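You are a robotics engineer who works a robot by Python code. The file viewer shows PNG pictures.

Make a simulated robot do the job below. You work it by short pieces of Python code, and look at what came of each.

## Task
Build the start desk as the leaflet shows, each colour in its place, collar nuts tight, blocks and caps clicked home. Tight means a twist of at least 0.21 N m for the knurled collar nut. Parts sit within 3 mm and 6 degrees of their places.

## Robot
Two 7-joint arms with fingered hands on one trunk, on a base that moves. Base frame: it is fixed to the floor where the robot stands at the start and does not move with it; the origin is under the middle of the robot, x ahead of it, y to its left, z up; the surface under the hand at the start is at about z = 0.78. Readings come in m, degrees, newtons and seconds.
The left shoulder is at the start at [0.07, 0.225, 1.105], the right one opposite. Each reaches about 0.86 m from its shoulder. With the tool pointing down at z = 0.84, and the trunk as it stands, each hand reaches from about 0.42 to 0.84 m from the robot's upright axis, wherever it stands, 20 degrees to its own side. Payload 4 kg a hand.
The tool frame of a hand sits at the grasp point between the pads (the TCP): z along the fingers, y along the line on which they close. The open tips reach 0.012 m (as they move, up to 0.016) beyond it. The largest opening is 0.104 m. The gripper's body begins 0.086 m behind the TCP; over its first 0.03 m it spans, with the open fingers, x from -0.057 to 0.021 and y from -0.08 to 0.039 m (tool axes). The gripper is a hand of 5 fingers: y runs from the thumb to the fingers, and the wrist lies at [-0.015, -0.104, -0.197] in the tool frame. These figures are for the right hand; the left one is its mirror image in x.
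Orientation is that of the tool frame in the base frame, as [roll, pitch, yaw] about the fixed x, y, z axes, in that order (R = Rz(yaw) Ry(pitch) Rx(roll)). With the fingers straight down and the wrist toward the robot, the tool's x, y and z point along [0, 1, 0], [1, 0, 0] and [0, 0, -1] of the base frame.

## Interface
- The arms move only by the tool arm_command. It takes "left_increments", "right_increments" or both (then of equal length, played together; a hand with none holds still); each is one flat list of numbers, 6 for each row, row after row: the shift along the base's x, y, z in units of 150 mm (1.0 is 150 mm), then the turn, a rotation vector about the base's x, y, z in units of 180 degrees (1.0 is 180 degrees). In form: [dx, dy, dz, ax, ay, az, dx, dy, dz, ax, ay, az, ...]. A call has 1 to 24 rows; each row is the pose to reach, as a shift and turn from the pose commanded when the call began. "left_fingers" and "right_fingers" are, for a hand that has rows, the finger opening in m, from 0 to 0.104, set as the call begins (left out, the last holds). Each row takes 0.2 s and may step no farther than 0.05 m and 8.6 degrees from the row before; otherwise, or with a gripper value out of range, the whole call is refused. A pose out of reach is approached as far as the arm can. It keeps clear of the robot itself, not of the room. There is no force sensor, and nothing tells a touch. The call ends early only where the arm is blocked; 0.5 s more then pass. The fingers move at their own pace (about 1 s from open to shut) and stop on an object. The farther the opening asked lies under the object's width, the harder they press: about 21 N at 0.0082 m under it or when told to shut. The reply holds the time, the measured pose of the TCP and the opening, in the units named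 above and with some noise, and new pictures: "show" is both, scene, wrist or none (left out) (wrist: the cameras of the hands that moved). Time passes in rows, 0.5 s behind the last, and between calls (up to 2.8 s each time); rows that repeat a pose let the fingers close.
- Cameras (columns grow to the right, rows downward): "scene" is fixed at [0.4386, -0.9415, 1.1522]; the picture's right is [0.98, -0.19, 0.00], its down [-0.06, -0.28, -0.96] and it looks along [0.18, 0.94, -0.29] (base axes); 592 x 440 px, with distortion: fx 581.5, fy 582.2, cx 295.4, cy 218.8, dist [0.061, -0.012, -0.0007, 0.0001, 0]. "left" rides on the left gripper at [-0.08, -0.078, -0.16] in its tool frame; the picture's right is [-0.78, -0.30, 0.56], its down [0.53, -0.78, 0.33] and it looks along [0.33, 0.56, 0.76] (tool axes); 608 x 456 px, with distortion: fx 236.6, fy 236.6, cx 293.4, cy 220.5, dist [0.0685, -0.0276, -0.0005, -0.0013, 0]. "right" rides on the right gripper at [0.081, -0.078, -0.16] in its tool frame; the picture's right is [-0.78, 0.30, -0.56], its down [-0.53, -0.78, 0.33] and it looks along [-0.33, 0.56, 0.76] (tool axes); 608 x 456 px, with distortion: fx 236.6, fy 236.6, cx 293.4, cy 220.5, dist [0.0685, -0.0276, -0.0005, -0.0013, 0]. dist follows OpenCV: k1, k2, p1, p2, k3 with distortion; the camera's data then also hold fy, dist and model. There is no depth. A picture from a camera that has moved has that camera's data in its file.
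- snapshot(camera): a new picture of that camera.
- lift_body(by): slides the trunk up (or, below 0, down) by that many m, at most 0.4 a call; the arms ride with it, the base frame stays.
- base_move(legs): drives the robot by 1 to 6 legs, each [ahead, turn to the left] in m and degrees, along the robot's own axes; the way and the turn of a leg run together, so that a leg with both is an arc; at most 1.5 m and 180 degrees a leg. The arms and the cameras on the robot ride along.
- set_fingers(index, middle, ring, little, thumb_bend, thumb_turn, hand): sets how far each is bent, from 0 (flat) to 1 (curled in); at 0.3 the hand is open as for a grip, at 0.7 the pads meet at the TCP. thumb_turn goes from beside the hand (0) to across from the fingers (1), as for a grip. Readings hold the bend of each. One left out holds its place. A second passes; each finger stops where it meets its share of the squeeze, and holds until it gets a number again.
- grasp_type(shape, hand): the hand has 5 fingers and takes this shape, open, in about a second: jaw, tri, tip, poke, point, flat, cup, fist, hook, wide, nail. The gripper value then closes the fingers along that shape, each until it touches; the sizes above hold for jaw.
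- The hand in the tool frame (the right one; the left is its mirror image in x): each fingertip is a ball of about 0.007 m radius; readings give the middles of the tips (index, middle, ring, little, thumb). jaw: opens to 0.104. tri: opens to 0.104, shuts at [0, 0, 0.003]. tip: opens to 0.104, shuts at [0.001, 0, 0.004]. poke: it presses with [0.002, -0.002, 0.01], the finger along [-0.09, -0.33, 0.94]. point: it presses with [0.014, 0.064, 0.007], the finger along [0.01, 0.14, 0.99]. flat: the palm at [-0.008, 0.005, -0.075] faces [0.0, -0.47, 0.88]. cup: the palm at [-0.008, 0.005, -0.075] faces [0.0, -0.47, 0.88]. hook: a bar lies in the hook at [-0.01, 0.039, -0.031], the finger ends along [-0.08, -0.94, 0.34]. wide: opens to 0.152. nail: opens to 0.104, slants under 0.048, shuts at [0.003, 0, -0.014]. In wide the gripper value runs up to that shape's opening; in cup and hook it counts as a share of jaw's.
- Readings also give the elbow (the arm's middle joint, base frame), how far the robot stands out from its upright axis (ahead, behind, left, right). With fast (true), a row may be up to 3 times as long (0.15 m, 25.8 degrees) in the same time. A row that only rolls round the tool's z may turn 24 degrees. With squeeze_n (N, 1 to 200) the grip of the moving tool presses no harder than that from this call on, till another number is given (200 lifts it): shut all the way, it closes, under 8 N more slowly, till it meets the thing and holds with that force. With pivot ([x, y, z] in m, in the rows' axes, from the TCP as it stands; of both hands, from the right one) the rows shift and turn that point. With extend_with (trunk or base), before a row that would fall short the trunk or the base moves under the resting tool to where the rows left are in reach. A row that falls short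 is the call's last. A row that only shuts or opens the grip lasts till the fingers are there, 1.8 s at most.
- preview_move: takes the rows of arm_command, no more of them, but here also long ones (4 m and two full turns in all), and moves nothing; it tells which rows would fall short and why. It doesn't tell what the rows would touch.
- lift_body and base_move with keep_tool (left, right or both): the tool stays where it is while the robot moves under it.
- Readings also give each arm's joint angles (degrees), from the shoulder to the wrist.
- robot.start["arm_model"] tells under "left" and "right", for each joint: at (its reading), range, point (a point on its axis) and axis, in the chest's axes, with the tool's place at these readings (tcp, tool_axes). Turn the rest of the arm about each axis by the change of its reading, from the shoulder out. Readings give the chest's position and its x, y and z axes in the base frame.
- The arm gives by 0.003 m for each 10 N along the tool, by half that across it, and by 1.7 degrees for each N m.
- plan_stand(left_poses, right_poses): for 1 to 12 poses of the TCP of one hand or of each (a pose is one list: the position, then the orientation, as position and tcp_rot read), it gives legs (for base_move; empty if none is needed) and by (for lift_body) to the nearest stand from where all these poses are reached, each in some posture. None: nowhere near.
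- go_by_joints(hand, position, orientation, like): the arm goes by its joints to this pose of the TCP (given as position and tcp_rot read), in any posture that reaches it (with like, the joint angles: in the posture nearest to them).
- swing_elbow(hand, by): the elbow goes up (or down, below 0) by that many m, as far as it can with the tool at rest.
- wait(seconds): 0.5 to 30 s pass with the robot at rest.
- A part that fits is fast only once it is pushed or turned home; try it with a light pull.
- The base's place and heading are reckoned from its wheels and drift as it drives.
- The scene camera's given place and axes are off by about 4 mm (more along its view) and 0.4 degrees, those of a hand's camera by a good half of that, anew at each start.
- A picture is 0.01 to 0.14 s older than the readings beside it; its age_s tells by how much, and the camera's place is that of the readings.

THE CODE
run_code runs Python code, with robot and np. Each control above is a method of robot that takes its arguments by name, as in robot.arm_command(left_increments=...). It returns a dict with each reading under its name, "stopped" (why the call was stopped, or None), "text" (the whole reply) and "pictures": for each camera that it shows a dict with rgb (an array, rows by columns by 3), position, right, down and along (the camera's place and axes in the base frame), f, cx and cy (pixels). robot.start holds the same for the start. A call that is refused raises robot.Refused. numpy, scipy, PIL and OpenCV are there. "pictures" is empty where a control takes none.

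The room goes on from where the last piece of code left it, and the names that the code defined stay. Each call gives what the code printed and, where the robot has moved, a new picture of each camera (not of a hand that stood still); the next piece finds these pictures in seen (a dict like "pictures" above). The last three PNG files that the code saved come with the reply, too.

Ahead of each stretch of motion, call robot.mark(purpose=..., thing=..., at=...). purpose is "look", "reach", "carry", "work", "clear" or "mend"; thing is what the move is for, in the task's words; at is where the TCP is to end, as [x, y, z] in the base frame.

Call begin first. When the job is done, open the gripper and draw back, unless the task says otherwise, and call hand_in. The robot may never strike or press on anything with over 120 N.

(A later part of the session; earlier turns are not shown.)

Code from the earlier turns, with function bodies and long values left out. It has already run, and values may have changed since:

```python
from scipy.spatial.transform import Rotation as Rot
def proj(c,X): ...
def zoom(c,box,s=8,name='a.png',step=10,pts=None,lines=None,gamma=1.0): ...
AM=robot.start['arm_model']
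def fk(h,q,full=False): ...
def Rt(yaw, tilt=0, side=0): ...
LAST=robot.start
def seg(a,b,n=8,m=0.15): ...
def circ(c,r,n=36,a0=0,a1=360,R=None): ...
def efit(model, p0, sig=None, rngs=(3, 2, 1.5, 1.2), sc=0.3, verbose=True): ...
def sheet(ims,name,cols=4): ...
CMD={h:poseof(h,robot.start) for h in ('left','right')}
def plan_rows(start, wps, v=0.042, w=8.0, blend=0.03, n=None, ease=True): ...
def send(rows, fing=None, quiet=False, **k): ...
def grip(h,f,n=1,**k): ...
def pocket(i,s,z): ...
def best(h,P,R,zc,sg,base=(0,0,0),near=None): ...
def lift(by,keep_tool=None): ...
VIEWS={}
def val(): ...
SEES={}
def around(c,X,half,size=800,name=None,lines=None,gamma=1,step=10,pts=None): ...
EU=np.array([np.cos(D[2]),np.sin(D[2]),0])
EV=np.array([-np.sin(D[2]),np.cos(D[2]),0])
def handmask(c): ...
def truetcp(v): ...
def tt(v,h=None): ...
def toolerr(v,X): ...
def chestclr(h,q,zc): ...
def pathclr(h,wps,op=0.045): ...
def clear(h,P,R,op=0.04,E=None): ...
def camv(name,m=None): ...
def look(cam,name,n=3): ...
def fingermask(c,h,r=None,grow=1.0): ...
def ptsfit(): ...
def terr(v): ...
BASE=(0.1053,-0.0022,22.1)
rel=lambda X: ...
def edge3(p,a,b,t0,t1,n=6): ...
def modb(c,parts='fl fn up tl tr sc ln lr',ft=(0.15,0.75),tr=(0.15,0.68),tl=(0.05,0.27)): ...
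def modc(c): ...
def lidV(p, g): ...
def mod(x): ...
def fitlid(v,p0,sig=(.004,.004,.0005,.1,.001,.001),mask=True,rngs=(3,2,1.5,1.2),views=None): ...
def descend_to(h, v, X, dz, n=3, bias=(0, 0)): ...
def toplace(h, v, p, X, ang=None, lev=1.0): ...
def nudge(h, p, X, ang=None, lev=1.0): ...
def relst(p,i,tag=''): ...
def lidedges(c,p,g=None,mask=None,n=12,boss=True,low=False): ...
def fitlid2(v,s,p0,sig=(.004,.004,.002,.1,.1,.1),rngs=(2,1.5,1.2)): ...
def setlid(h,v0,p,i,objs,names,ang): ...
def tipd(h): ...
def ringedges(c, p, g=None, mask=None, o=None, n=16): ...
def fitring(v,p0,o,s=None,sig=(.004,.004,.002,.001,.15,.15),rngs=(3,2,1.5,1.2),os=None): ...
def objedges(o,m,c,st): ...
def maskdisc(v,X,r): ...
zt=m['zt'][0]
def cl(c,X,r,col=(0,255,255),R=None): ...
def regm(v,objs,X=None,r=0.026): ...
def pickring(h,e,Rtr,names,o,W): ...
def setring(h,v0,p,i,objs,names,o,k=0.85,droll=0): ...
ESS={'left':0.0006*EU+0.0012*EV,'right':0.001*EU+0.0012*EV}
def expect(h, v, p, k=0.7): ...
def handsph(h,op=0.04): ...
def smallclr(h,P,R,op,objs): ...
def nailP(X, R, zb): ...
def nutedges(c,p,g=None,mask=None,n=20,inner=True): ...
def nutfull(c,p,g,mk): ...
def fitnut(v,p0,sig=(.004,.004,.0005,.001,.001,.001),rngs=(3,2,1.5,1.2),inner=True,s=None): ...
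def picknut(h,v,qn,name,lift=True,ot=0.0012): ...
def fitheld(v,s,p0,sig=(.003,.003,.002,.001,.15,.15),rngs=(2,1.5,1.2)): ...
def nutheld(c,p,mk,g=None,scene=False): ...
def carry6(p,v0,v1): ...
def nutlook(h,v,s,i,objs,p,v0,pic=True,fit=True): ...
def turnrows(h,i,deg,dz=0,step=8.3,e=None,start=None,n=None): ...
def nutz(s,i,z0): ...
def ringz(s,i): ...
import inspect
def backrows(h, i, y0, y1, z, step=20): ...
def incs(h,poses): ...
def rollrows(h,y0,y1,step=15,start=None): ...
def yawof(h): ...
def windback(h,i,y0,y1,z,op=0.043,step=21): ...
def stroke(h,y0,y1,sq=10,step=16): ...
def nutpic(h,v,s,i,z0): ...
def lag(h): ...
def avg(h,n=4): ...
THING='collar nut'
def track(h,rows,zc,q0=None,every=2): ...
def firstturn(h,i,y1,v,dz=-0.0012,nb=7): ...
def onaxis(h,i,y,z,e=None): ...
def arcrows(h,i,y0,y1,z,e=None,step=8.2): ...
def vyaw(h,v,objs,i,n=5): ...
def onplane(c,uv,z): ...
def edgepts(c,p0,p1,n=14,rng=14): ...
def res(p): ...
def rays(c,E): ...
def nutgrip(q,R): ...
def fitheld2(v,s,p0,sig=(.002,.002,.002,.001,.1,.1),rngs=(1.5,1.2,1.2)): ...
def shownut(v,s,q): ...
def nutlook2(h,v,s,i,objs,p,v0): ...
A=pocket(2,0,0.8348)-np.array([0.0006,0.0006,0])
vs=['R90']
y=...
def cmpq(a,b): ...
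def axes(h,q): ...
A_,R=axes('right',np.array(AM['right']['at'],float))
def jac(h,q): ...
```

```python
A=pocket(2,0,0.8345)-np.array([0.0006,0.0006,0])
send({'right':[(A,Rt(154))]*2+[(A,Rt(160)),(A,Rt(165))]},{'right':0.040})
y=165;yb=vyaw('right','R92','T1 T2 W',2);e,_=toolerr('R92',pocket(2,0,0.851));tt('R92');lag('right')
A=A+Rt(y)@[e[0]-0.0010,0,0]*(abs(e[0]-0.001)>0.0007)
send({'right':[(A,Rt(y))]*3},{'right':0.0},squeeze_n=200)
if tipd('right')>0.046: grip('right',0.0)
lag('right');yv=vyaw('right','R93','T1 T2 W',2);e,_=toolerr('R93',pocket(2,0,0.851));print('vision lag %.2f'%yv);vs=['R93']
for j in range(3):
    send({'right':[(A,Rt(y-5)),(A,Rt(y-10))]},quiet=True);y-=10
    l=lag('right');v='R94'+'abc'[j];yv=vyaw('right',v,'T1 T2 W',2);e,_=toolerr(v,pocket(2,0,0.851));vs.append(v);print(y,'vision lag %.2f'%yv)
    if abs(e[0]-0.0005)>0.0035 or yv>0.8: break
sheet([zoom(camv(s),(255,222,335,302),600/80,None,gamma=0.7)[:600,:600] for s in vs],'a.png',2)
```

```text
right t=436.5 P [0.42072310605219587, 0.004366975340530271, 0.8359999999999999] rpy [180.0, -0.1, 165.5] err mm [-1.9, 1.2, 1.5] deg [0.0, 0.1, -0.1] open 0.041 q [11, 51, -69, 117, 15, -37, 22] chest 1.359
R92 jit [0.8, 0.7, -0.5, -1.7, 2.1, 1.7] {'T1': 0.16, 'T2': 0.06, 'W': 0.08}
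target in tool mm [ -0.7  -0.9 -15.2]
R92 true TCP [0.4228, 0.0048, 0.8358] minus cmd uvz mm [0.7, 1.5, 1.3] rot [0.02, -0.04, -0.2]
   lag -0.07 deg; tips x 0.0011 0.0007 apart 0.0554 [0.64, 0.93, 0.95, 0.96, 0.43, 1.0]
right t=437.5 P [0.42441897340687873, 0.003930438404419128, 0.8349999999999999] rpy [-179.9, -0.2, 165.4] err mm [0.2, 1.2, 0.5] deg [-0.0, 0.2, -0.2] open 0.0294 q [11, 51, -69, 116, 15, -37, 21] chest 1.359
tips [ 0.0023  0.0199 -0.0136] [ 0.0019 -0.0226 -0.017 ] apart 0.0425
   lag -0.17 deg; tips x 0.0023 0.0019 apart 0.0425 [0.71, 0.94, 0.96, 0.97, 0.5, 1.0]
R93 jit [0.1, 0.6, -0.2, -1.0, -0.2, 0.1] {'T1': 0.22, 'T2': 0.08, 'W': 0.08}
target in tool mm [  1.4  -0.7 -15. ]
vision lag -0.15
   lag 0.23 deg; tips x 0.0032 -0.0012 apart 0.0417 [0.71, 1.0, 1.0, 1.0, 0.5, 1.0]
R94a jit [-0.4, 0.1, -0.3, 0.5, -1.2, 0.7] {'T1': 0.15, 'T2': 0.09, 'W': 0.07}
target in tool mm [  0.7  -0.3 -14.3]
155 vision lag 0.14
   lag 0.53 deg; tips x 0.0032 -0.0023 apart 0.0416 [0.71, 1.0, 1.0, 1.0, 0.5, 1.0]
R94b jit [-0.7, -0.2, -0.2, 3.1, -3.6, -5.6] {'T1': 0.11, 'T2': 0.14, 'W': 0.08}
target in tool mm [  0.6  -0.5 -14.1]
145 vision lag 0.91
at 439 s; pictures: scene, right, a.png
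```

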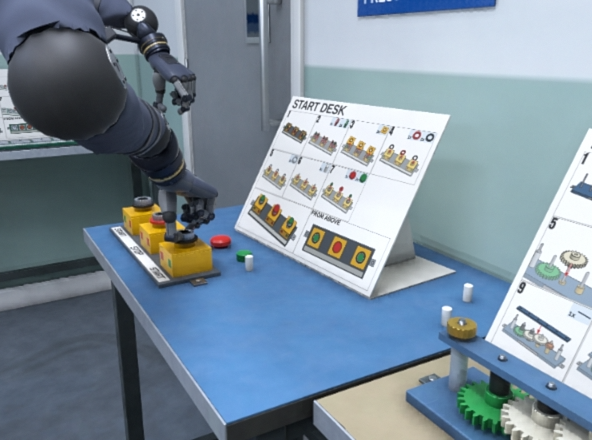

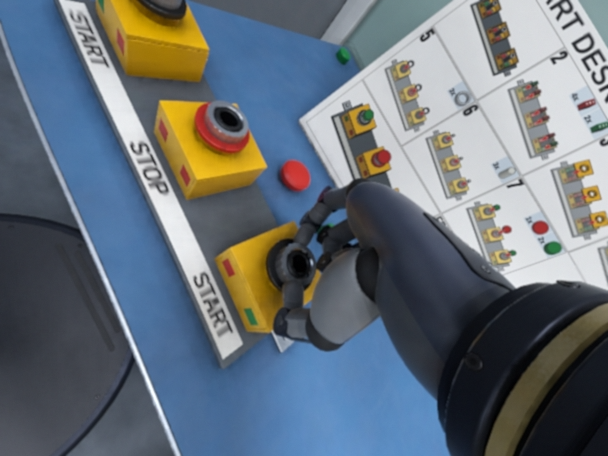

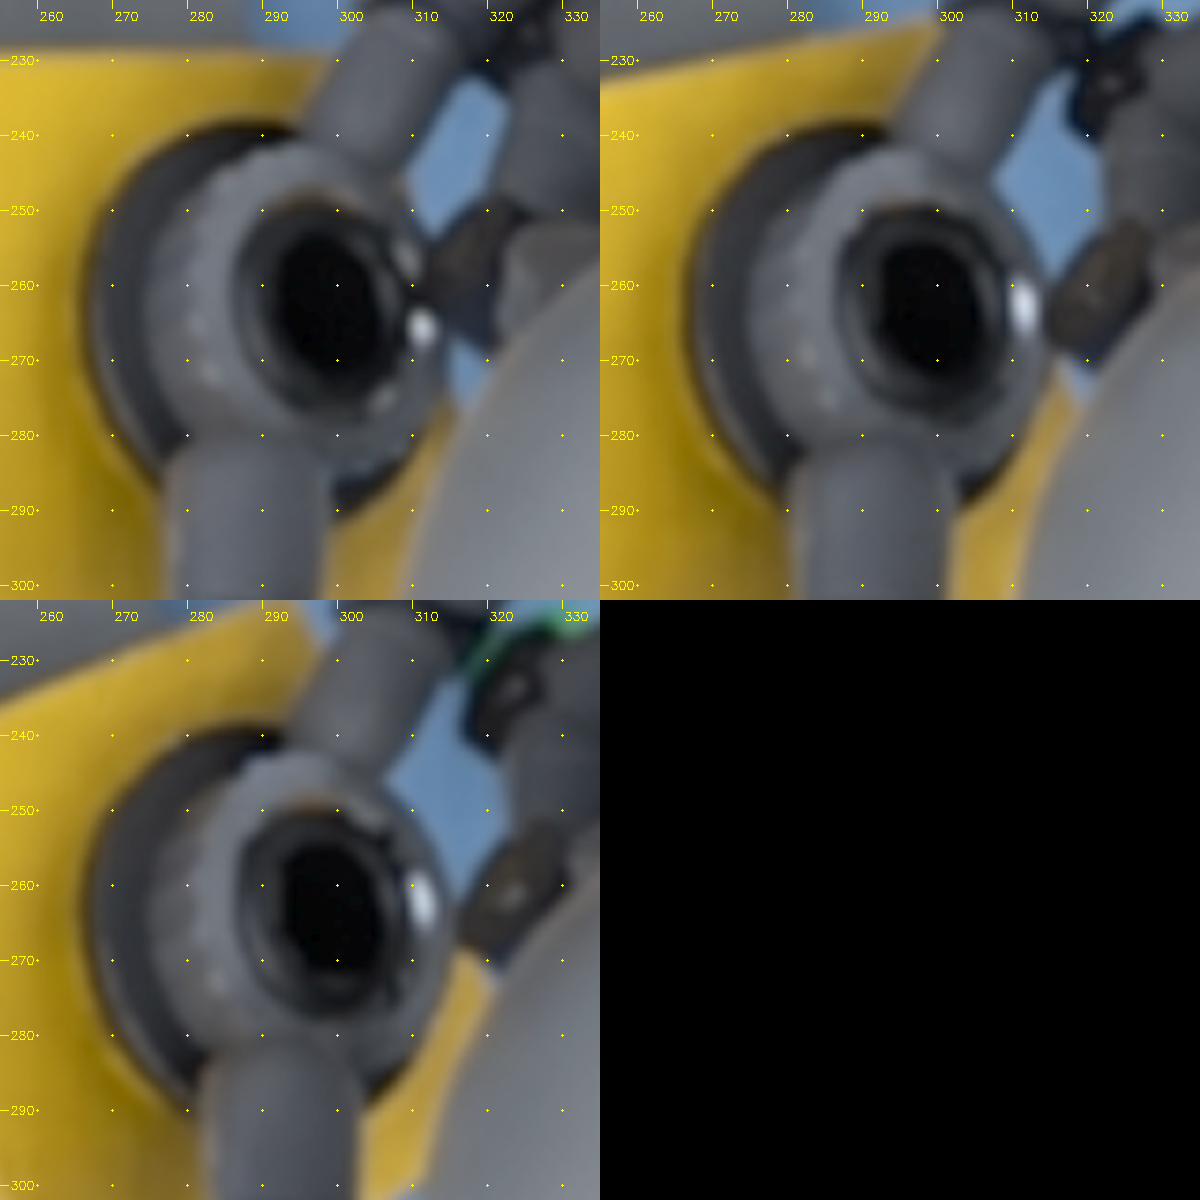

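```python
send({'right':[(A,Rt(y-4)),(A,Rt(y-8))]},quiet=True);y-=8
l=lag('right');ya=vyaw('right','R95','T1 T2 W',2);toolerr('R95',pocket(2,0,0.851))
robot.mark(purpose='clear',thing=THING,at=(A+[0,0,0.04]).tolist())
grip('right',0.043);l2=lag('right');yb=vyaw('right','R96','T1 T2 W',2)
print('spring-back by readings %.2f, by camera %.2f deg -> %.2f N m'%(l-l2,ya-yb,(l-l2+ya-yb)/2/1.7))
look('scene','S74',8);look('left','L87',4)
for i in range(3): print(i,'nut z %.4f'%nutz('S74',i,0.8515))
sheet([around(camv('S74'),pocket(i,0,0.85),16,size=600,gamma=0.7) for i in range(3)]+[around(camv('R96'),pocket(i,0,0.85),35,size=600,gamma=0.7) for i in (1,2)]+[around(camv('L87'),pocket(0,0,0.85),30,size=600,gamma=0.7)],'a.png',3)
```

```text
lag 0.73 deg; tips x 0.0044 -0.0023 apart 0.0432 [0.71, 1.0, 1.0, 1.0, 0.5, 1.0]
R95 jit [-0.4, 0.9, -0.1, 1.8, -3.2, -9.9] {'T1': 0.17, 'T2': 0.15, 'W': 0.13}
target in tool mm [  0.2  -0.5 -13.7]
right t=441.4 P [0.42500906399679383, 0.0029245591394506084, 0.8348999999999999] rpy [-179.8, -0.2, 137.7] err mm [0.8, 0.2, 0.4] deg [-0.0, 0.3, 0.1] open 0.0428 q [-7, 42, -54, 120, -8, -52, 46] chest 1.359
   lag 0.13 deg; tips x 0.0006 0.0010 apart 0.0587 [0.62, 0.93, 0.96, 0.97, 0.41, 1.0]
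R96 jit [0.6, -0.0, -1.0, 0.0, 0.6, 1.2] {'T1': 0.21, 'T2': 0.09, 'W': 0.05}
spring-back by readings 0.60, by camera 1.28 deg -> 0.55 N m
0 nut z 0.8510
1 nut z 0.8516
2 nut z 0.8520
at 441 s; pictures: scene, right, a.png
```

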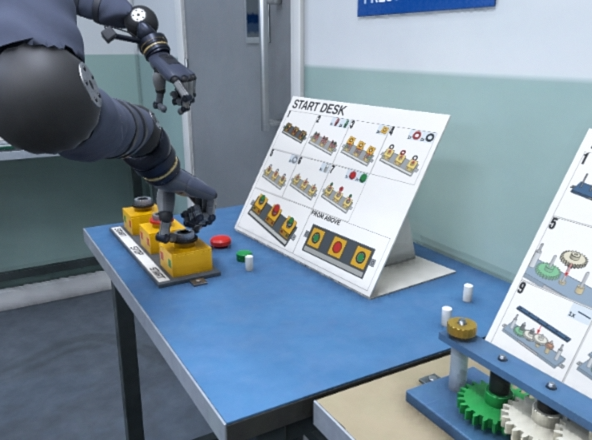

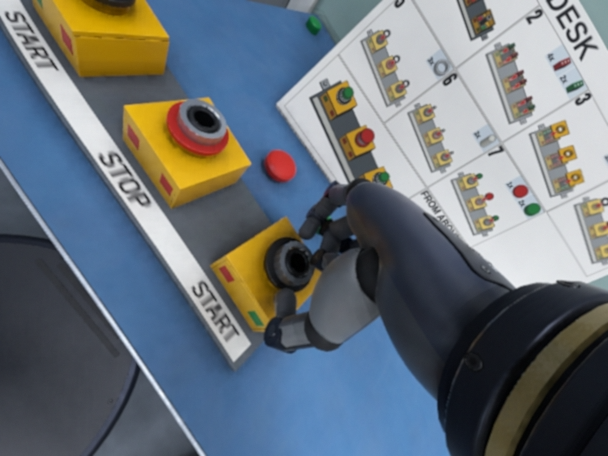

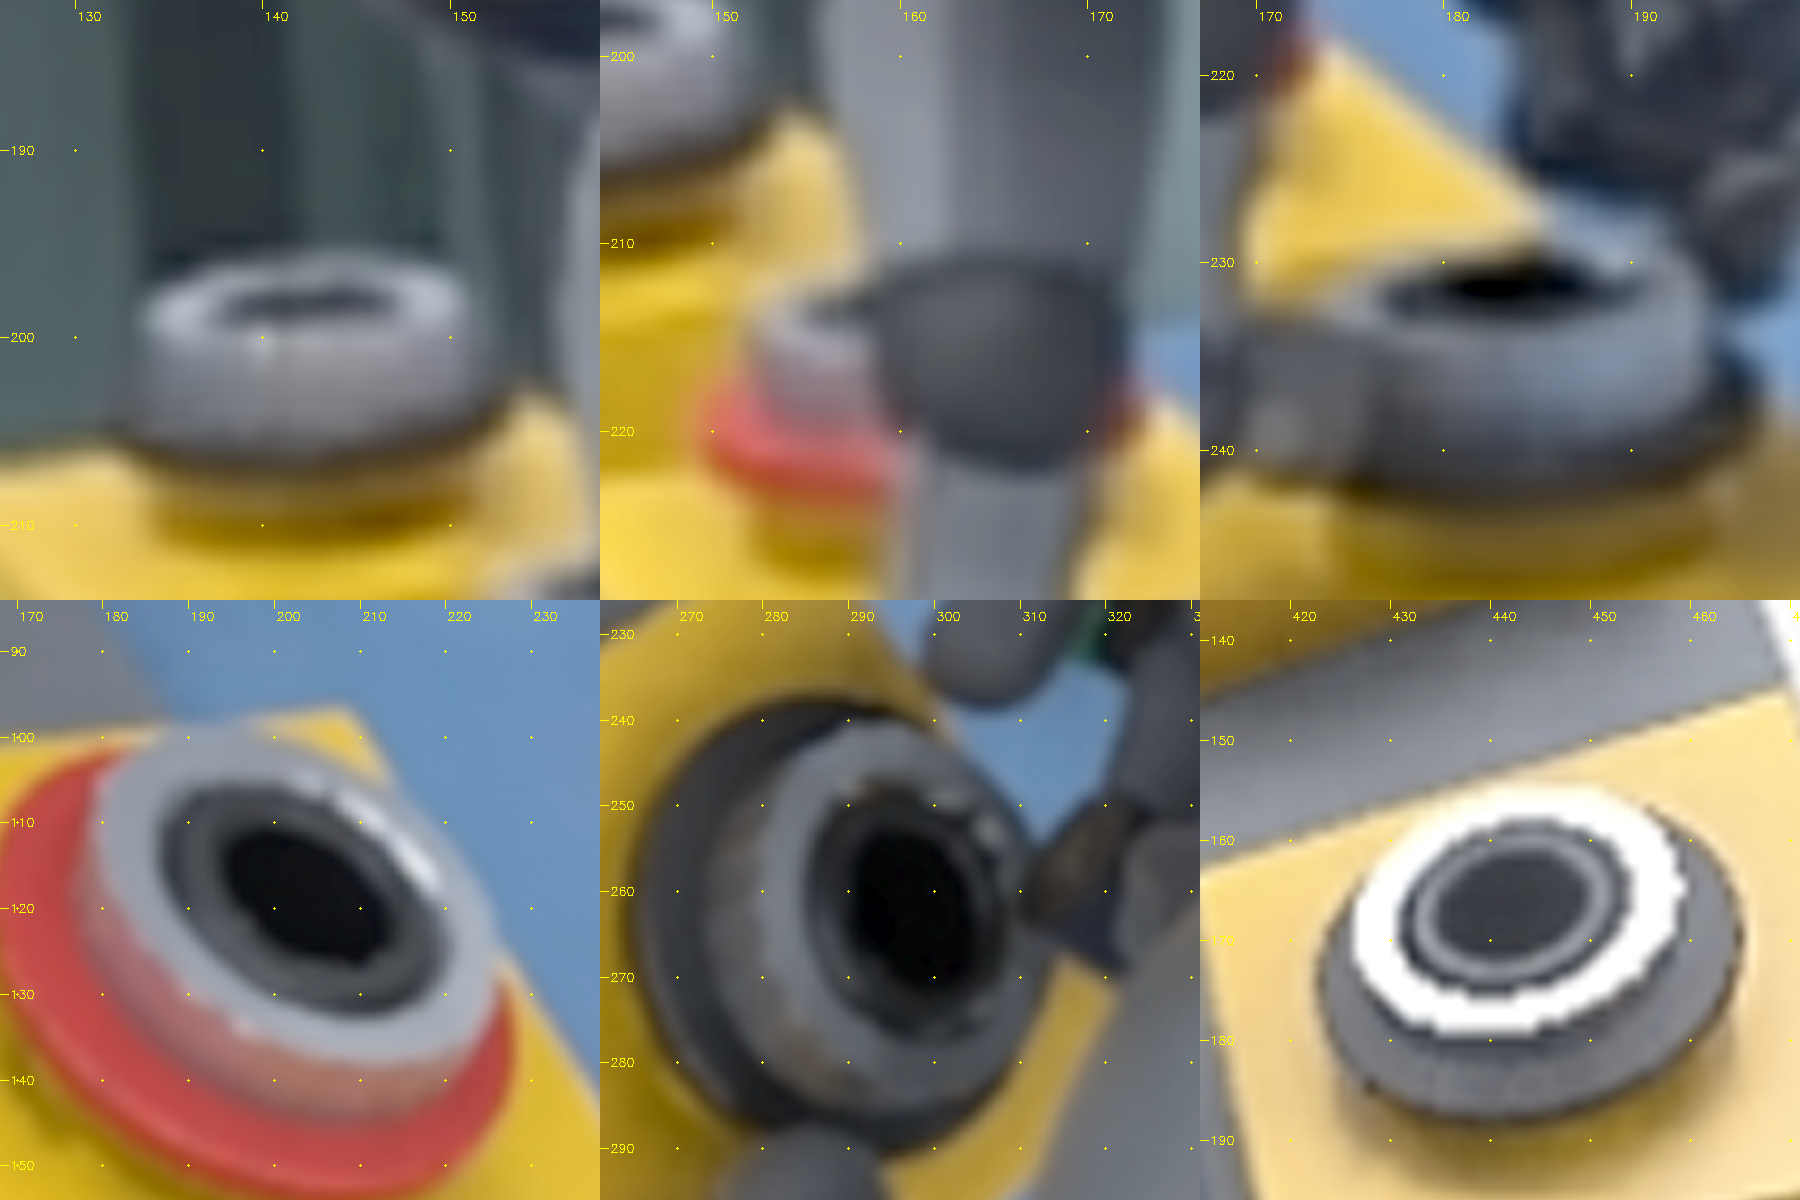

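```python
def yawtrue(v,objs,i):
    regm(v,objs,pocket(i,0,0.852),0.022);P,R=truetcp(v);return np.degrees(np.arctan2(R[1,0],R[0,0]))
for v,cmd in [('L83',-90),('L84',-110),('L85',-118),('L86',-118)]: print(v,'lag %.2f'%(yawtrue(v,'T0 T1 W',0)-cmd))
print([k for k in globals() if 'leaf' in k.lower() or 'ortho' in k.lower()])
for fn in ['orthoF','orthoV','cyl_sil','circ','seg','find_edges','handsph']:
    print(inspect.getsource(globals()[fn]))
```

```text
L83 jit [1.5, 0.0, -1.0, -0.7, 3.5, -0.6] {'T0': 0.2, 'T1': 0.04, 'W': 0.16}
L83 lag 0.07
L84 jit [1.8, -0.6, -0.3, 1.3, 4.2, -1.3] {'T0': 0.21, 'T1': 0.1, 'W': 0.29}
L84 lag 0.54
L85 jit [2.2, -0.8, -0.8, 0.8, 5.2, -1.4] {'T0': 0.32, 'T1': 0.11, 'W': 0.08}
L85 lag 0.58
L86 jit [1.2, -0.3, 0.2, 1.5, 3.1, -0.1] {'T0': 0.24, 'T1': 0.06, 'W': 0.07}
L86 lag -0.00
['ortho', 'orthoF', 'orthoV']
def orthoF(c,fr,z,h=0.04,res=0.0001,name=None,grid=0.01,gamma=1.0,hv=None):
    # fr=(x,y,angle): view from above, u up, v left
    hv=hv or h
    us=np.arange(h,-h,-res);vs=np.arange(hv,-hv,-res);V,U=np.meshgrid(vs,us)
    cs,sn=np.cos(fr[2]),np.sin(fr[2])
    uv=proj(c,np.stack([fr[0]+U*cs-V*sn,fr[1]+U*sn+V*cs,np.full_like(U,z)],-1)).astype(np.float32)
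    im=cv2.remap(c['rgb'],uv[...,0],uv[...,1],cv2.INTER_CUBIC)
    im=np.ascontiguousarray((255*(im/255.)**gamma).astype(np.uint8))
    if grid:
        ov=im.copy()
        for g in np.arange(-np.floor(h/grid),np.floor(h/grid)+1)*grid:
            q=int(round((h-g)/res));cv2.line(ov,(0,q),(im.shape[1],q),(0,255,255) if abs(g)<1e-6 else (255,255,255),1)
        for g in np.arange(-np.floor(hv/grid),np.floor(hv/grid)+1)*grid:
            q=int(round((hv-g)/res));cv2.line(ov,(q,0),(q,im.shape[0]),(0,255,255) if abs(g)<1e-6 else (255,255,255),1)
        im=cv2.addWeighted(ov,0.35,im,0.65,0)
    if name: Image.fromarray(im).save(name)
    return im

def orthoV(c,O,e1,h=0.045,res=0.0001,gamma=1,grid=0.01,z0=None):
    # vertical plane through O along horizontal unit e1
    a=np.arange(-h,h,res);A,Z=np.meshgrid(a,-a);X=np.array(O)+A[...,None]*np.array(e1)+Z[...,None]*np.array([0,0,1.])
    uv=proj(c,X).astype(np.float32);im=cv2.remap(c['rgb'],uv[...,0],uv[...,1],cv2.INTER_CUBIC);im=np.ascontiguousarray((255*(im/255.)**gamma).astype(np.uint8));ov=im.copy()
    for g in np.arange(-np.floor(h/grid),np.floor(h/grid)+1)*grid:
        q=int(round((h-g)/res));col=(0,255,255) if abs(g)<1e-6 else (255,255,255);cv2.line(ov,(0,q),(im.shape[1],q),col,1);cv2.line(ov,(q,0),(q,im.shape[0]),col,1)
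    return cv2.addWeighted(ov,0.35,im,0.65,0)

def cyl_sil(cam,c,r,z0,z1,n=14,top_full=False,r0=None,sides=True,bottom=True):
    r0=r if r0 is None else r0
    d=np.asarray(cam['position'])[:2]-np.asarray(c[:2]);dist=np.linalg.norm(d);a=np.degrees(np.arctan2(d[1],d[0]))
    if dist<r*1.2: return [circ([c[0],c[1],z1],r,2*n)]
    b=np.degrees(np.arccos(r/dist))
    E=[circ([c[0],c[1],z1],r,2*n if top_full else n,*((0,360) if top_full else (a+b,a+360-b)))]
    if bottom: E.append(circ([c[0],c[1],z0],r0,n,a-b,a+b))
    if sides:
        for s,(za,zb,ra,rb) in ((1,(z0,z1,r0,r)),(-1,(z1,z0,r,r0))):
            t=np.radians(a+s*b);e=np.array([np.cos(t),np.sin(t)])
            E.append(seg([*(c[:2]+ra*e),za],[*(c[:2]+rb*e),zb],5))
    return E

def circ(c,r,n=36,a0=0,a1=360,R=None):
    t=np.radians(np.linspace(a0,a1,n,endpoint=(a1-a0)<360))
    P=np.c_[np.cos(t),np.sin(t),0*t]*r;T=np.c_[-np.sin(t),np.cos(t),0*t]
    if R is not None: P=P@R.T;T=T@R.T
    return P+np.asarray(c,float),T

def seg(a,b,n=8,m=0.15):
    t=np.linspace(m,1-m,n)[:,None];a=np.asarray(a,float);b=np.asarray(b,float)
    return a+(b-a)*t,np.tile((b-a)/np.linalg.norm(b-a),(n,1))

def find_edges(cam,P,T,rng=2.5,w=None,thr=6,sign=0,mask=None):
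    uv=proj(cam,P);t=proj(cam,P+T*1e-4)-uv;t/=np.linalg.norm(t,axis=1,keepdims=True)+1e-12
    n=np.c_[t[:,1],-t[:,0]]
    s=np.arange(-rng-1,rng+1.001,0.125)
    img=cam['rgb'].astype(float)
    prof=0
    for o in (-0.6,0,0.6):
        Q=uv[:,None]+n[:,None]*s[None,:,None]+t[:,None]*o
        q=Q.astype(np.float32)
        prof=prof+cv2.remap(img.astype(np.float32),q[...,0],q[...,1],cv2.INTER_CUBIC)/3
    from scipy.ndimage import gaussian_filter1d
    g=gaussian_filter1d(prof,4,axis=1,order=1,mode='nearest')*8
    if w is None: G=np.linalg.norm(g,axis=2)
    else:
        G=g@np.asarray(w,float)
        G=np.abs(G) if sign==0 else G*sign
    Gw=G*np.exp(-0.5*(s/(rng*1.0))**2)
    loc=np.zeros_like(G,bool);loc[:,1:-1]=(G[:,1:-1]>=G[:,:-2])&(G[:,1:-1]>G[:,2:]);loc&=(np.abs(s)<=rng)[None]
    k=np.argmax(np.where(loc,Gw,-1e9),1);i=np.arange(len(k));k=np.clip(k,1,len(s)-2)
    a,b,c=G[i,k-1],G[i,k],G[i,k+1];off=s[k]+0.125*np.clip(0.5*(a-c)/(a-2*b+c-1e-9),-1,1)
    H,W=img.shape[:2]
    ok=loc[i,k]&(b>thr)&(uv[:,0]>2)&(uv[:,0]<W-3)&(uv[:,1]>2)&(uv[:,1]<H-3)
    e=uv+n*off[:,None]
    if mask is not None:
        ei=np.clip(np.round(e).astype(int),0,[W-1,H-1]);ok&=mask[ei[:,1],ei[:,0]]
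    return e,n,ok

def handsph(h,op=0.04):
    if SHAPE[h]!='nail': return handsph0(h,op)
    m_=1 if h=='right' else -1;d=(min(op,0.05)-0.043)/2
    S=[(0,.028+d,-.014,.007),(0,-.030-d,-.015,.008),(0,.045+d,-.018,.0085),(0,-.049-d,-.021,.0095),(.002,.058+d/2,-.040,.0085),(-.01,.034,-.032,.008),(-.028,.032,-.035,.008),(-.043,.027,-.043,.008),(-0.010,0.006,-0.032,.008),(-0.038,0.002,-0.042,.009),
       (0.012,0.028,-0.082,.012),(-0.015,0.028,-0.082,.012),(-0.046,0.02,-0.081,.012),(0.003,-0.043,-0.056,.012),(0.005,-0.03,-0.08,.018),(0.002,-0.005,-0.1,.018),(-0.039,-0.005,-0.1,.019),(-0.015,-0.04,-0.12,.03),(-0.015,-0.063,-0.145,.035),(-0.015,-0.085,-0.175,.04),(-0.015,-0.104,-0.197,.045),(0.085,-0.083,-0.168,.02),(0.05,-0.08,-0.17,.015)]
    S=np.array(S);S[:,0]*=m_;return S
at 441 s; pictures: none, as the robot has not moved
```

```python
m=val()
def boxclr(h,P,R,op,ztop=0.852):
    S=handsph(h,op);X=S[:,:3]@R.T+P;o=[]
    for i in range(3):
        k=pocket(i,0,0);d=X-k;uv=np.c_[d@EU,d@EV]
        a=np.linalg.norm(np.c_[np.maximum(np.abs(uv)-0.038,0),np.maximum(X[:,2]-0.828,0)],axis=1)
        b=np.hypot(np.maximum(np.linalg.norm(uv,axis=1)-0.022,0),np.maximum(X[:,2]-ztop,0))
        o.append(round(float((np.minimum(a,b)-S[:,3]).min()),3))
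    return o
def opts(h,X,z,ys,zc,op,objs,sd=0):
    for y in ys:
        R=Rt(y,0,sd);P=np.r_[X[:2],z];b=best(h,P,R,zc,-1,BASE)
        if b is None: print(h,y,None);continue
        print(h,y,np.round(b[0]).astype(int).tolist(),'chest %.3f'%chestclr(h,b[0],zc),{k:v[0] for k,v in clear(h,P,R,op,b[1]).items()},smallclr(h,P,R,op,objs),boxclr(h,P,R,op))
zc=1.27
print('p1');opts('left',m['p1'],zt+0.007,range(0,100,15),zc,0.026,'c1 c2')
print('p2');opts('right',m['p2'],zt+0.007,range(100,190,15),zc,0.026,'p3')
print('p3');opts('right',m['p3'],zt+0.007,range(100,190,15),zc,0.026,'p2')
print('box0');opts('left',pocket(0,0,0),0.85,range(20,110,20),zc,0.026,'c2')
print('box2');opts('right',pocket(2,0,0),0.85,range(110,190,15),zc,0.026,'c2')
print('box1');opts('right',pocket(1,0,0),0.85,range(130,200,15),zc,0.026,'c2')
```

```text
p1
left 0 [45, -1, -78, 67, 74, -59, -57] chest 0.139 {'leaf': 0.062, 'belt': 0.358, 'wall': 0.26} {'c1': 0.007, 'c2': 0.069} [0.18, 0.098, 0.051]
left 15 [44, 2, -80, 74, 64, -51, -35] chest 0.143 {'leaf': 0.06, 'belt': 0.359, 'wall': 0.286} {'c1': 0.007, 'c2': 0.067} [0.191, 0.097, 0.047]
left 30 [38, 4, -77, 80, 46, -51, -14] chest 0.128 {'leaf': 0.054, 'belt': 0.353, 'wall': 0.291} {'c1': 0.01, 'c2': 0.068} [0.181, 0.093, 0.037]
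left 45 [37, 5, -80, 85, 31, -52, 11] chest 0.127 {'leaf': 0.05, 'belt': 0.351, 'wall': 0.29} {'c1': 0.017, 'c2': 0.073} [0.18, 0.093, 0.027]
left 60 [32, 3, -76, 87, 15, -58, 28] chest 0.104 {'leaf': 0.049, 'belt': 0.354, 'wall': 0.292} {'c1': 0.024, 'c2': 0.081} [0.188, 0.097, 0.019]
left 75 [31, 1, -79, 87, 5, -65, 47] chest 0.096 {'leaf': 0.052, 'belt': 0.36, 'wall': 0.298} {'c1': 0.029, 'c2': 0.084} [0.2, 0.102, 0.014]
left 90 [26, -3, -75, 85, -7, -74, 57] chest 0.069 {'leaf': 0.049, 'belt': 0.37, 'wall': 0.293} {'c1': 0.028, 'c2': 0.078} [0.213, 0.106, 0.009]
p2
right 100 [15, 61, -37, 80, 42, -34, 34] chest 0.313 {'leaf': 0.093, 'belt': 0.015, 'wall': 0.14} {'p3': 0.047} [0.496, 0.382, 0.277]
right 115 [15, 61, -35, 75, 66, -31, -1] chest 0.313 {'leaf': 0.092, 'belt': 0.016, 'wall': 0.14} {'p3': 0.037} [0.51, 0.394, 0.285]
right 130 [10, 49, -10, 68, 73, -48, -39] chest 0.276 {'leaf': 0.085, 'belt': 0.023, 'wall': 0.144} {'p3': 0.031} [0.532, 0.414, 0.301]
right 145 [17, 48, -12, 60, 84, -56, -61] chest 0.275 {'leaf': 0.079, 'belt': 0.026, 'wall': 0.146} {'p3': 0.033} [0.559, 0.44, 0.325]
right 160 [25, 47, -17, 49, 89, -66, -81] chest 0.274 {'leaf': 0.075, 'belt': 0.032, 'wall': 0.141} {'p3': 0.041} [0.576, 0.464, 0.353]
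right 175 [35, 42, -15, 35, 83, -78, -99] chest 0.267 {'leaf': 0.064, 'belt': 0.035, 'wall': 0.14} {'p3': 0.039} [0.565, 0.453, 0.349]
p3
right 100 [29, 46, -35, 65, 39, -42, 24] chest 0.267 {'leaf': 0.018, 'belt': 0.052, 'wall': 0.058} {'p2': 0.049} [0.486, 0.383, 0.295]
right 115 [30, 46, -34, 60, 58, -39, -6] chest 0.269 {'leaf': 0.039, 'belt': 0.052, 'wall': 0.058} {'p2': 0.041} [0.495, 0.388, 0.294]
right 130 [31, 42, -26, 53, 71, -46, -38] chest 0.259 {'leaf': 0.058, 'belt': 0.054, 'wall': 0.062} {'p2': 0.037} [0.513, 0.402, 0.302]
right 145 [37, 38, -20, 41, 77, -56, -64] chest 0.253 {'leaf': 0.075, 'belt': 0.04, 'wall': 0.064} {'p2': 0.037} [0.537, 0.424, 0.32]
right 160 [49, 32, -10, 19, 69, -67, -91] chest 0.255 {'leaf': 0.073, 'belt': 0.025, 'wall': 0.059} {'p2': 0.042} [0.566, 0.451, 0.344]
right 175 None
box0
left 20 [23, 57, -58, 123, 72, -55, -43] chest 0.118 {'leaf': 0.162, 'belt': 0.673, 'wall': 0.39} {'c2': 0.148} [0.005, 0.054, 0.161]
left 40 [16, 59, -56, 128, 53, -47, -15] chest 0.080 {'leaf': 0.163, 'belt': 0.669, 'wall': 0.387} {'c2': 0.142} [0.005, 0.058, 0.164]
left 60 [15, 60, -61, 133, 28, -48, 19] chest 0.057 {'leaf': 0.164, 'belt': 0.672, 'wall': 0.389} {'c2': 0.141} [0.005, 0.063, 0.173]
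left 80 [8, 56, -59, 136, 8, -59, 44] chest 0.059 {'leaf': 0.157, 'belt': 0.681, 'wall': 0.394} {'c2': 0.148} [0.005, 0.072, 0.186]
left 100 [-1, 46, -53, 138, -5, -75, 56] chest 0.053 {'leaf': 0.158, 'belt': 0.696, 'wall': 0.387} {'c2': 0.157} [0.005, 0.082, 0.202]
box2
right 110 [-14, 28, -45, 137, -21, -85, 53] chest 0.007 {'leaf': 0.154, 'belt': 0.452, 'wall': 0.385} {'c2': 0.104} [0.207, 0.087, 0.005]
right 125 [0, 43, -58, 138, -9, -78, 57] chest 0.035 {'leaf': 0.155, 'belt': 0.454, 'wall': 0.388} {'c2': 0.1} [0.197, 0.078, 0.005]
right 140 [2, 49, -57, 138, 1, -67, 45] chest 0.047 {'leaf': 0.16, 'belt': 0.459, 'wall': 0.394} {'c2': 0.097} [0.184, 0.07, 0.005]
right 155 [6, 53, -57, 136, 14, -57, 30] chest 0.042 {'leaf': 0.161, 'belt': 0.446, 'wall': 0.388} {'c2': 0.096} [0.174, 0.064, 0.005]
right 170 [13, 56, -60, 134, 30, -50, 12] chest 0.044 {'leaf': 0.159, 'belt': 0.428, 'wall': 0.385} {'c2': 0.098} [0.167, 0.06, 0.005]
right 185 [23, 58, -66, 130, 47, -46, -7] chest 0.060 {'leaf': 0.16, 'belt': 0.408, 'wall': 0.386} {'c2': 0.102} [0.162, 0.055, 0.005]
box1
right 130 [-1, 15, -59, 127, -18, -85, 41] chest -0.002 {'leaf': 0.147, 'belt': 0.499, 'wall': 0.39} {'c2': 0.087} [0.075, 0.005, 0.071]
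right 145 [9, 24, -65, 128, -4, -79, 38] chest 0.022 {'leaf': 0.152, 'belt': 0.44, 'wall': 0.393} {'c2': 0.092} [0.068, 0.005, 0.067]
right 160 [21, 31, -73, 127, 10, -71, 33] chest 0.049 {'leaf': 0.15, 'belt': 0.395, 'wall': 0.388} {'c2': 0.095} [0.062, 0.005, 0.061]
right 175 [27, 34, -75, 126, 24, -63, 19] chest 0.054 {'leaf': 0.149, 'belt': 0.378, 'wall': 0.386} {'c2': 0.098} [0.058, 0.005, 0.056]
right 190 [27, 33, -70, 122, 39, -61, -3] chest 0.066 {'leaf': 0.151, 'belt': 0.378, 'wall': 0.388} {'c2': 0.099} [0.054, 0.005, 0.054]
at 441 s; pictures: none, as the robot has not moved
```

```python
THING='white pin';PH=0.0245;PR=0.0065
dz=0.075;zh=zt+0.029
Rl=Rt(48);Pl=np.r_[m['p1'],zh]-ESS['left']-Rl@[-0.0015,0,0]
Rr=Rt(150);Pr=np.r_[m['p2'],zh]-ESS['right']-Rr@[0.001,0,0]
P0,R0=CMD['right']
wr=[(P0+[0,0,0.04],R0),(np.array([0.58,-0.16,0.895]),Rt(140,-10)),(Pr+[0,0,dz],Rr)]
wl=[(np.array([0.45,0.20,0.96]),Rt(44)),(Pl+[0,0,dz],Rl)]
pathclr('right',wr,0.04);pathclr('left',wl,0.04)
rr=plan_rows(CMD['right'],wr,v=0.038,blend=0.025);rl=plan_rows(CMD['left'],wl,v=0.038,n=len(rr)+1);print(len(rr),len(rl))
r=robot.preview_move(right_increments=incs('right',rr+[rr[-1]]),left_increments=incs('left',rl));print(r['text'][:200])
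if 'fall short' not in r['text']:
    robot.mark(purpose='reach',thing=THING,at=Pr.tolist())
    send({'right':rr[:4],'left':rl[:4]}) if False else None
    send({'right':rr,'left':rl},{'left':0.027})
    print(clear('right',Pr,Rr,0.043,np.array(LAST['right_elbow'])-[0,0,dz]),clear('left',Pl,Rl,0.027,np.array(LAST['left_elbow'])-[0,0,dz]))
    lift(-dz)
    look('right','R97',4);look('left','L88',4);look('scene','S75',4)
    sheet([around(camv('L88'),np.r_[m['p1'],zt+0.012],50,size=900,gamma=0.8),around(camv('R97'),np.r_[m['p2'],zt+0.012],50,size=900,gamma=0.8)],'a.png',2)
```

```text
min clearance {'leaf': (0.04, 4), 'belt': (0.053, 7), 'wall': (0.145, 12)}
min clearance {'leaf': (0.097, 7), 'belt': (0.369, 4), 'wall': (0.273, 12)}
14 15
every row is in reach
left fingertips at the last pose, as now bent (base frame): [[0.553, -0.025, 0.9], [0.536, 0.003, 0.934], [0.544, 0.018, 0.941], [0.55, 0.027, 0.948], [0.51, 0.012, 0.901]]
right
right t=444.9 P [0.7684670219574932, -0.2661819831694766, 0.8846999999999999] rpy [-179.9, -0.2, 150.5] err mm [-2.8, -0.1, -0.3] deg [0.0, 0.2, -0.1] open 0.0427 q [28, 60, -42, 58, 109, -47, -69] chest 1.359
left t=444.9 P [0.5300932718325237, -0.009314283270562588, 0.8853999999999999] rpy [-180.0, 0.3, 48.8] err mm [0.1, 1.8, 0.4] deg [-0.2, 0.2, 0.2] open 0.0263 q [47, 5, -91, 86, 32, -49, 27] chest 1.359
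{'leaf': (0.08, 4), 'belt': (0.031, 9), 'wall': (0.145, 12)} {'leaf': (0.06, 7), 'belt': (0.354, 4), 'wall': (0.289, 12)}
left t=446.3 P [0.5301814108023859, -0.010515212711450615, 0.8119999999999999] rpy [179.9, 0.3, 48.8] err mm [0.2, 0.6, 2.0] deg [-0.3, 0.1, 0.2] open 0.0263 q [47, 5, -91, 86, 32, -49, 27] chest 1.284
right t=446.3 P [0.7694630210981486, -0.2665918437699421, 0.8093999999999999] rpy [-179.9, -0.1, 150.5] err mm [-1.8, -0.6, -0.6] deg [-0.0, 0.1, -0.1] open 0.0427 q [28, 60, -44, 58, 110, -47, -69] chest 1.284
at 446 s; pictures: scene, right, left, a.png
```

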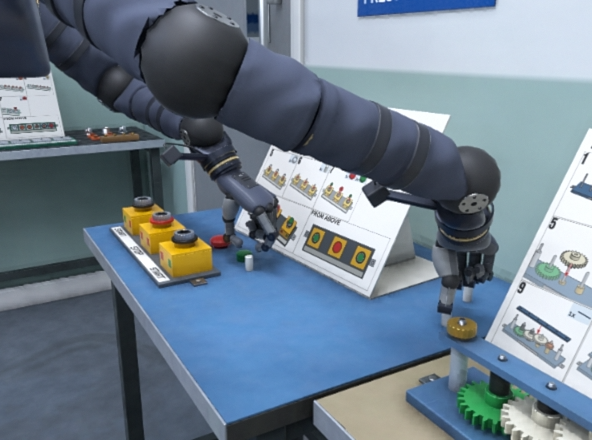

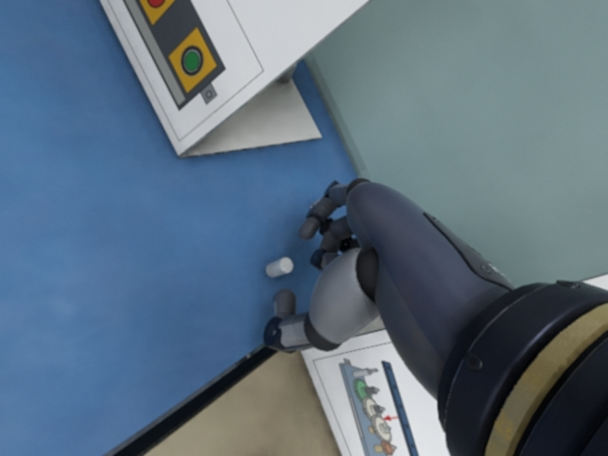

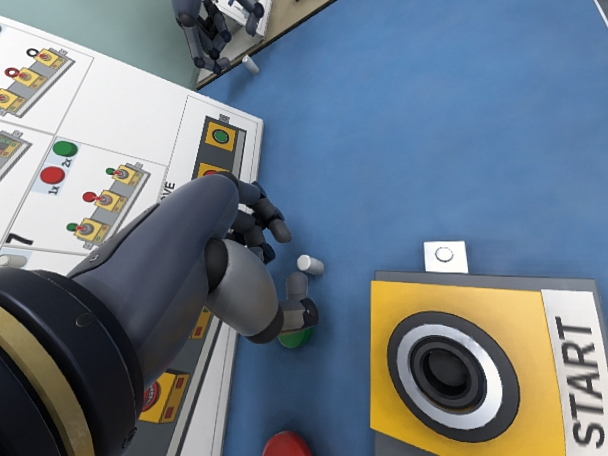

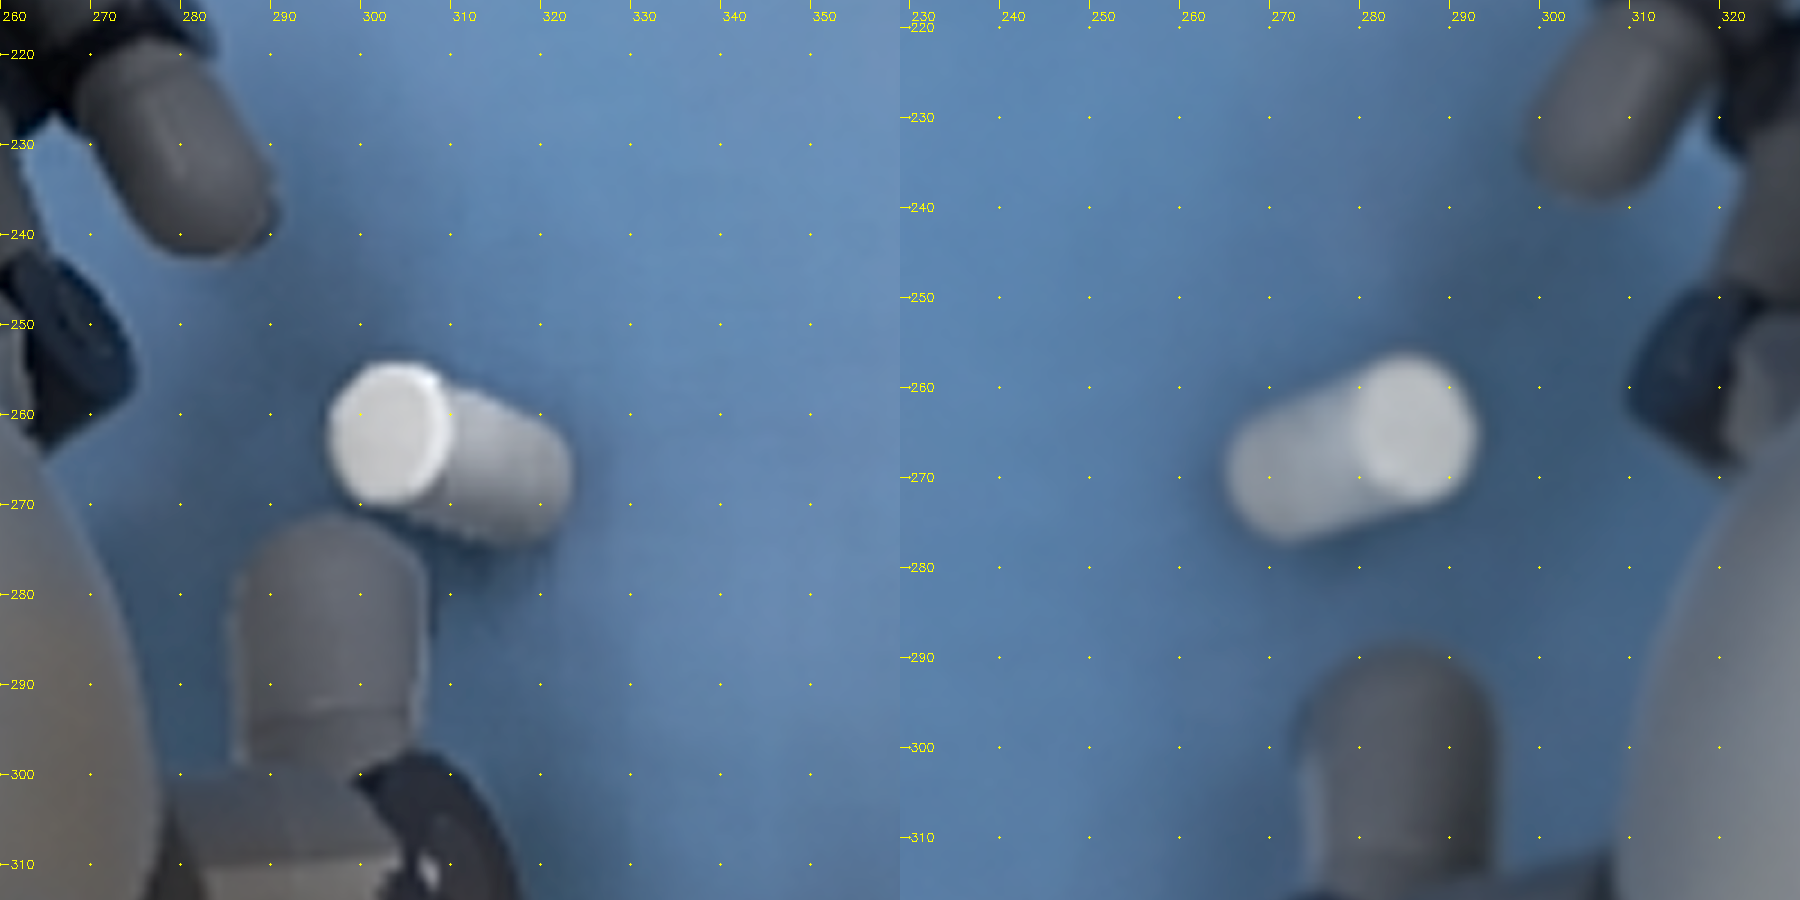

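```python
def pinE(c,p,r=None,H=None,top=True,bottom=True,frac=(0,1)):
    r=r or PR;H=H or PH;R=Rot.from_euler('ZYX',[0,p[4],p[5]]).as_matrix();O=np.array(p[:3]);e=R.T@(c['position']-O)
    a=np.degrees(np.arctan2(e[1],e[0]));b=np.degrees(np.arccos(r/np.hypot(e[0],e[1])));B=O-R[:,2]*H;E=[]
    if top: E.append(circ(O-R[:,2]*0.0004,r-0.0002,10,a+b+8,a+352-b,R=R))
    if bottom: E.append(circ(B+R[:,2]*0.0004,r-0.0002,10,a-b+8,a+b-8,R=R))
    for s in (1,-1):
        t=np.radians(a+s*b);d=R@[np.cos(t)*r,np.sin(t)*r,0];lo,hi=B+(O-B)*frac[0]+d,B+(O-B)*frac[1]+d
        E.append(seg(lo,hi,7,0.08) if s==1 else seg(hi,lo,7,0.08))
    return E
def fitpin(v,p0,sig,s=None,rngs=(3,2,1.5,1.2),free=False,sb=True,hb=True,verbose=True):
    c=camv(v);mk=handmask(VIEWS[v]);o=dict(w=[.4,.35,.25],sign=1,thr=7)
    if s: cs=camv(s);ms=fingermask(cs,c['cam'],r=VIEWS[v]['read'],grow=1.05)
    def mod(p):
        k=dict(r=p[6],H=p[7]) if free else {}
        return [(c,E,dict(o,mask=mk)) for E in pinE(c,p,bottom=hb,**k)]+([(cs,E,dict(o,mask=ms)) for E in pinE(cs,p,bottom=sb,**k)] if s else [])
    return efit(mod,np.r_[p0,PR,PH] if free else p0,np.r_[sig,.001,.002] if free else sig,rngs=rngs,verbose=verbose)
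def pinlines(c,p): return [(proj(c,E[0]),(255,0,0)) for E in pinE(c,p)]
TAB=(.004,.004,.0005,.001,.001,.001)
regm('L88','T2 W',pocket(2,0,0.852),0.024);tt('L88');SEES['R97']=[];tt('R97')
pl=fitpin('L88',np.r_[m['p1'],zt+PH,0,0,0],TAB,s='S75',free=True)
pl=fitpin('L88',np.r_[m['p1'],zt+PH,0,0,0],TAB);toolerr('L88',pl[:3])
pr=fitpin('R97',np.r_[m['p2'],zt+PH,0,0,0],TAB,free=True)
pr=fitpin('R97',np.r_[m['p2'],zt+PH,0,0,0],TAB);toolerr('R97',pr[:3])
sheet([around(camv('L88'),pl[:3],30,size=700,gamma=0.8,lines=pinlines(camv('L88'),pl)),around(camv('R97'),pr[:3],30,size=700,gamma=0.8,lines=pinlines(camv('R97'),pr)),around(camv('L88'),pocket(2,0,0.852),70,size=700,gamma=0.5)],'a.png',3)
```

```text
L88 jit [0.1, -0.2, -0.2, 0.2, -0.5, -0.8] {'T2': 0.06, 'W': 0.7}
L88 true TCP [0.5292, -0.0089, 0.8114] minus cmd uvz mm [-0.1, 2.4, 1.4] rot [-0.14, 0.02, 0.16]
R97 true TCP [0.7691, -0.2664, 0.8107] minus cmd uvz mm [-2.1, 0.3, 0.7] rot [-0.09, 0.22, -0.21]
fit [0.5287, -0.0106, 0.8059, 0.0, 0.0, 0.0001, 0.0065, 0.0244] sd [0.0001, 0.0001, 0.0002, 0.001, 0.001, 0.001, 0.0001, 0.0003] n 62 mad 0.14
fit [0.5289, -0.0106, 0.8057, 0.0, 0.0001, 0.0001] sd [0.0003, 0.0001, 0.0005, 0.001, 0.001, 0.001] n 28 mad 0.12
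target in tool mm [-1.4  1.   5.8]
fit [0.7701, -0.264, 0.8055, 0.0, 0.0, -0.0, 0.0064, 0.0256] sd [0.0004, 0.0001, 0.0005, 0.001, 0.001, 0.001, 0.0001, 0.0004] n 34 mad 0.07
fit [0.7697, -0.2641, 0.8058, 0.0, 0.0001, -0.0001] sd [0.0003, 0.0001, 0.0004, 0.001, 0.001, 0.001] n 34 mad 0.14
target in tool mm [0.7 2.3 5. ]
at 446 s; pictures: none, as the robot has not moved
```

```python
GP={'right':np.array([0.0008,-0.0008,-0.0176]),'left':np.array([-0.0013,-0.0006,-0.0176])}
def gotogrip(h,v,p,g):
    Pt,Rtr=truetcp(v);return CMD[h][0]+(p[:3]-Rtr@g-Pt)
PL=gotogrip('left','L88',pl,GP['left']);PRr=gotogrip('right','R97',pr,GP['right'])
robot.mark(purpose='reach',thing=THING,at=PL.tolist())
send({'left':[(PL+[0,0,d],Rl) for d in (0.018,0.010,0.003,0)],'right':[(PRr+[0,0,d],Rr) for d in (0.018,0.010,0.003,0)]},{'right':0.027})
look('right','R98',4);look('left','L89',4);regm('L89','T2 W',pocket(2,0,0.852),0.024);SEES['R98']=[]
pl=fitpin('L89',pl,TAB);toolerr('L89',pl[:3]);tipd('left')
pr=fitpin('R98',pr,TAB);toolerr('R98',pr[:3]);tipd('right')
sheet([around(camv('L89'),pl[:3],35,size=800,gamma=0.8,lines=pinlines(camv('L89'),pl)),around(camv('R98'),pr[:3],35,size=800,gamma=0.8,lines=pinlines(camv('R98'),pr))],'b.png',2)
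```

```text
left t=447.6 P [0.5298824134577029, -0.01041225355511859, 0.7879999999999999] rpy [179.9, 0.2, 48.6] err mm [-1.2, 1.9, 1.3] deg [-0.2, 0.1, 0.0] open 0.0263 q [45, 4, -92, 82, 30, -46, 26] chest 1.284
right t=447.6 P [0.7690015779877797, -0.2626870940653012, 0.7875999999999999] rpy [-179.8, -0.2, 150.5] err mm [-3.8, 0.7, 0.1] deg [-0.1, 0.3, -0.1] open 0.0251 q [28, 56, -43, 54, 110, -47, -72] chest 1.284
L89 jit [0.1, -0.1, -0.1, 0.2, 0.6, -0.2] {'T2': 1.15, 'W': 0.15}
fit [0.5307, -0.0105, 0.8059, 0.0, 0.0001, 0.0001] sd [0.0003, 0.0001, 0.0005, 0.001, 0.001, 0.001] n 22 mad 0.12
target in tool mm [  0.9   1.6 -17.3]
tips [-0.0031  0.0203 -0.0141] [-0.0012 -0.0208 -0.0143] apart 0.0411
fit [0.77, -0.264, 0.8059, 0.0, 0.0002, -0.0002] sd [0.0003, 0.0001, 0.0005, 0.001, 0.001, 0.001] n 19 mad 0.19
target in tool mm [ -1.5  -0.3 -16.9]
tips [ 0.0026  0.0158 -0.015 ] [ 0.0022 -0.0205 -0.0159] apart 0.0363
at 448 s; pictures: scene, right, left, b.png
```

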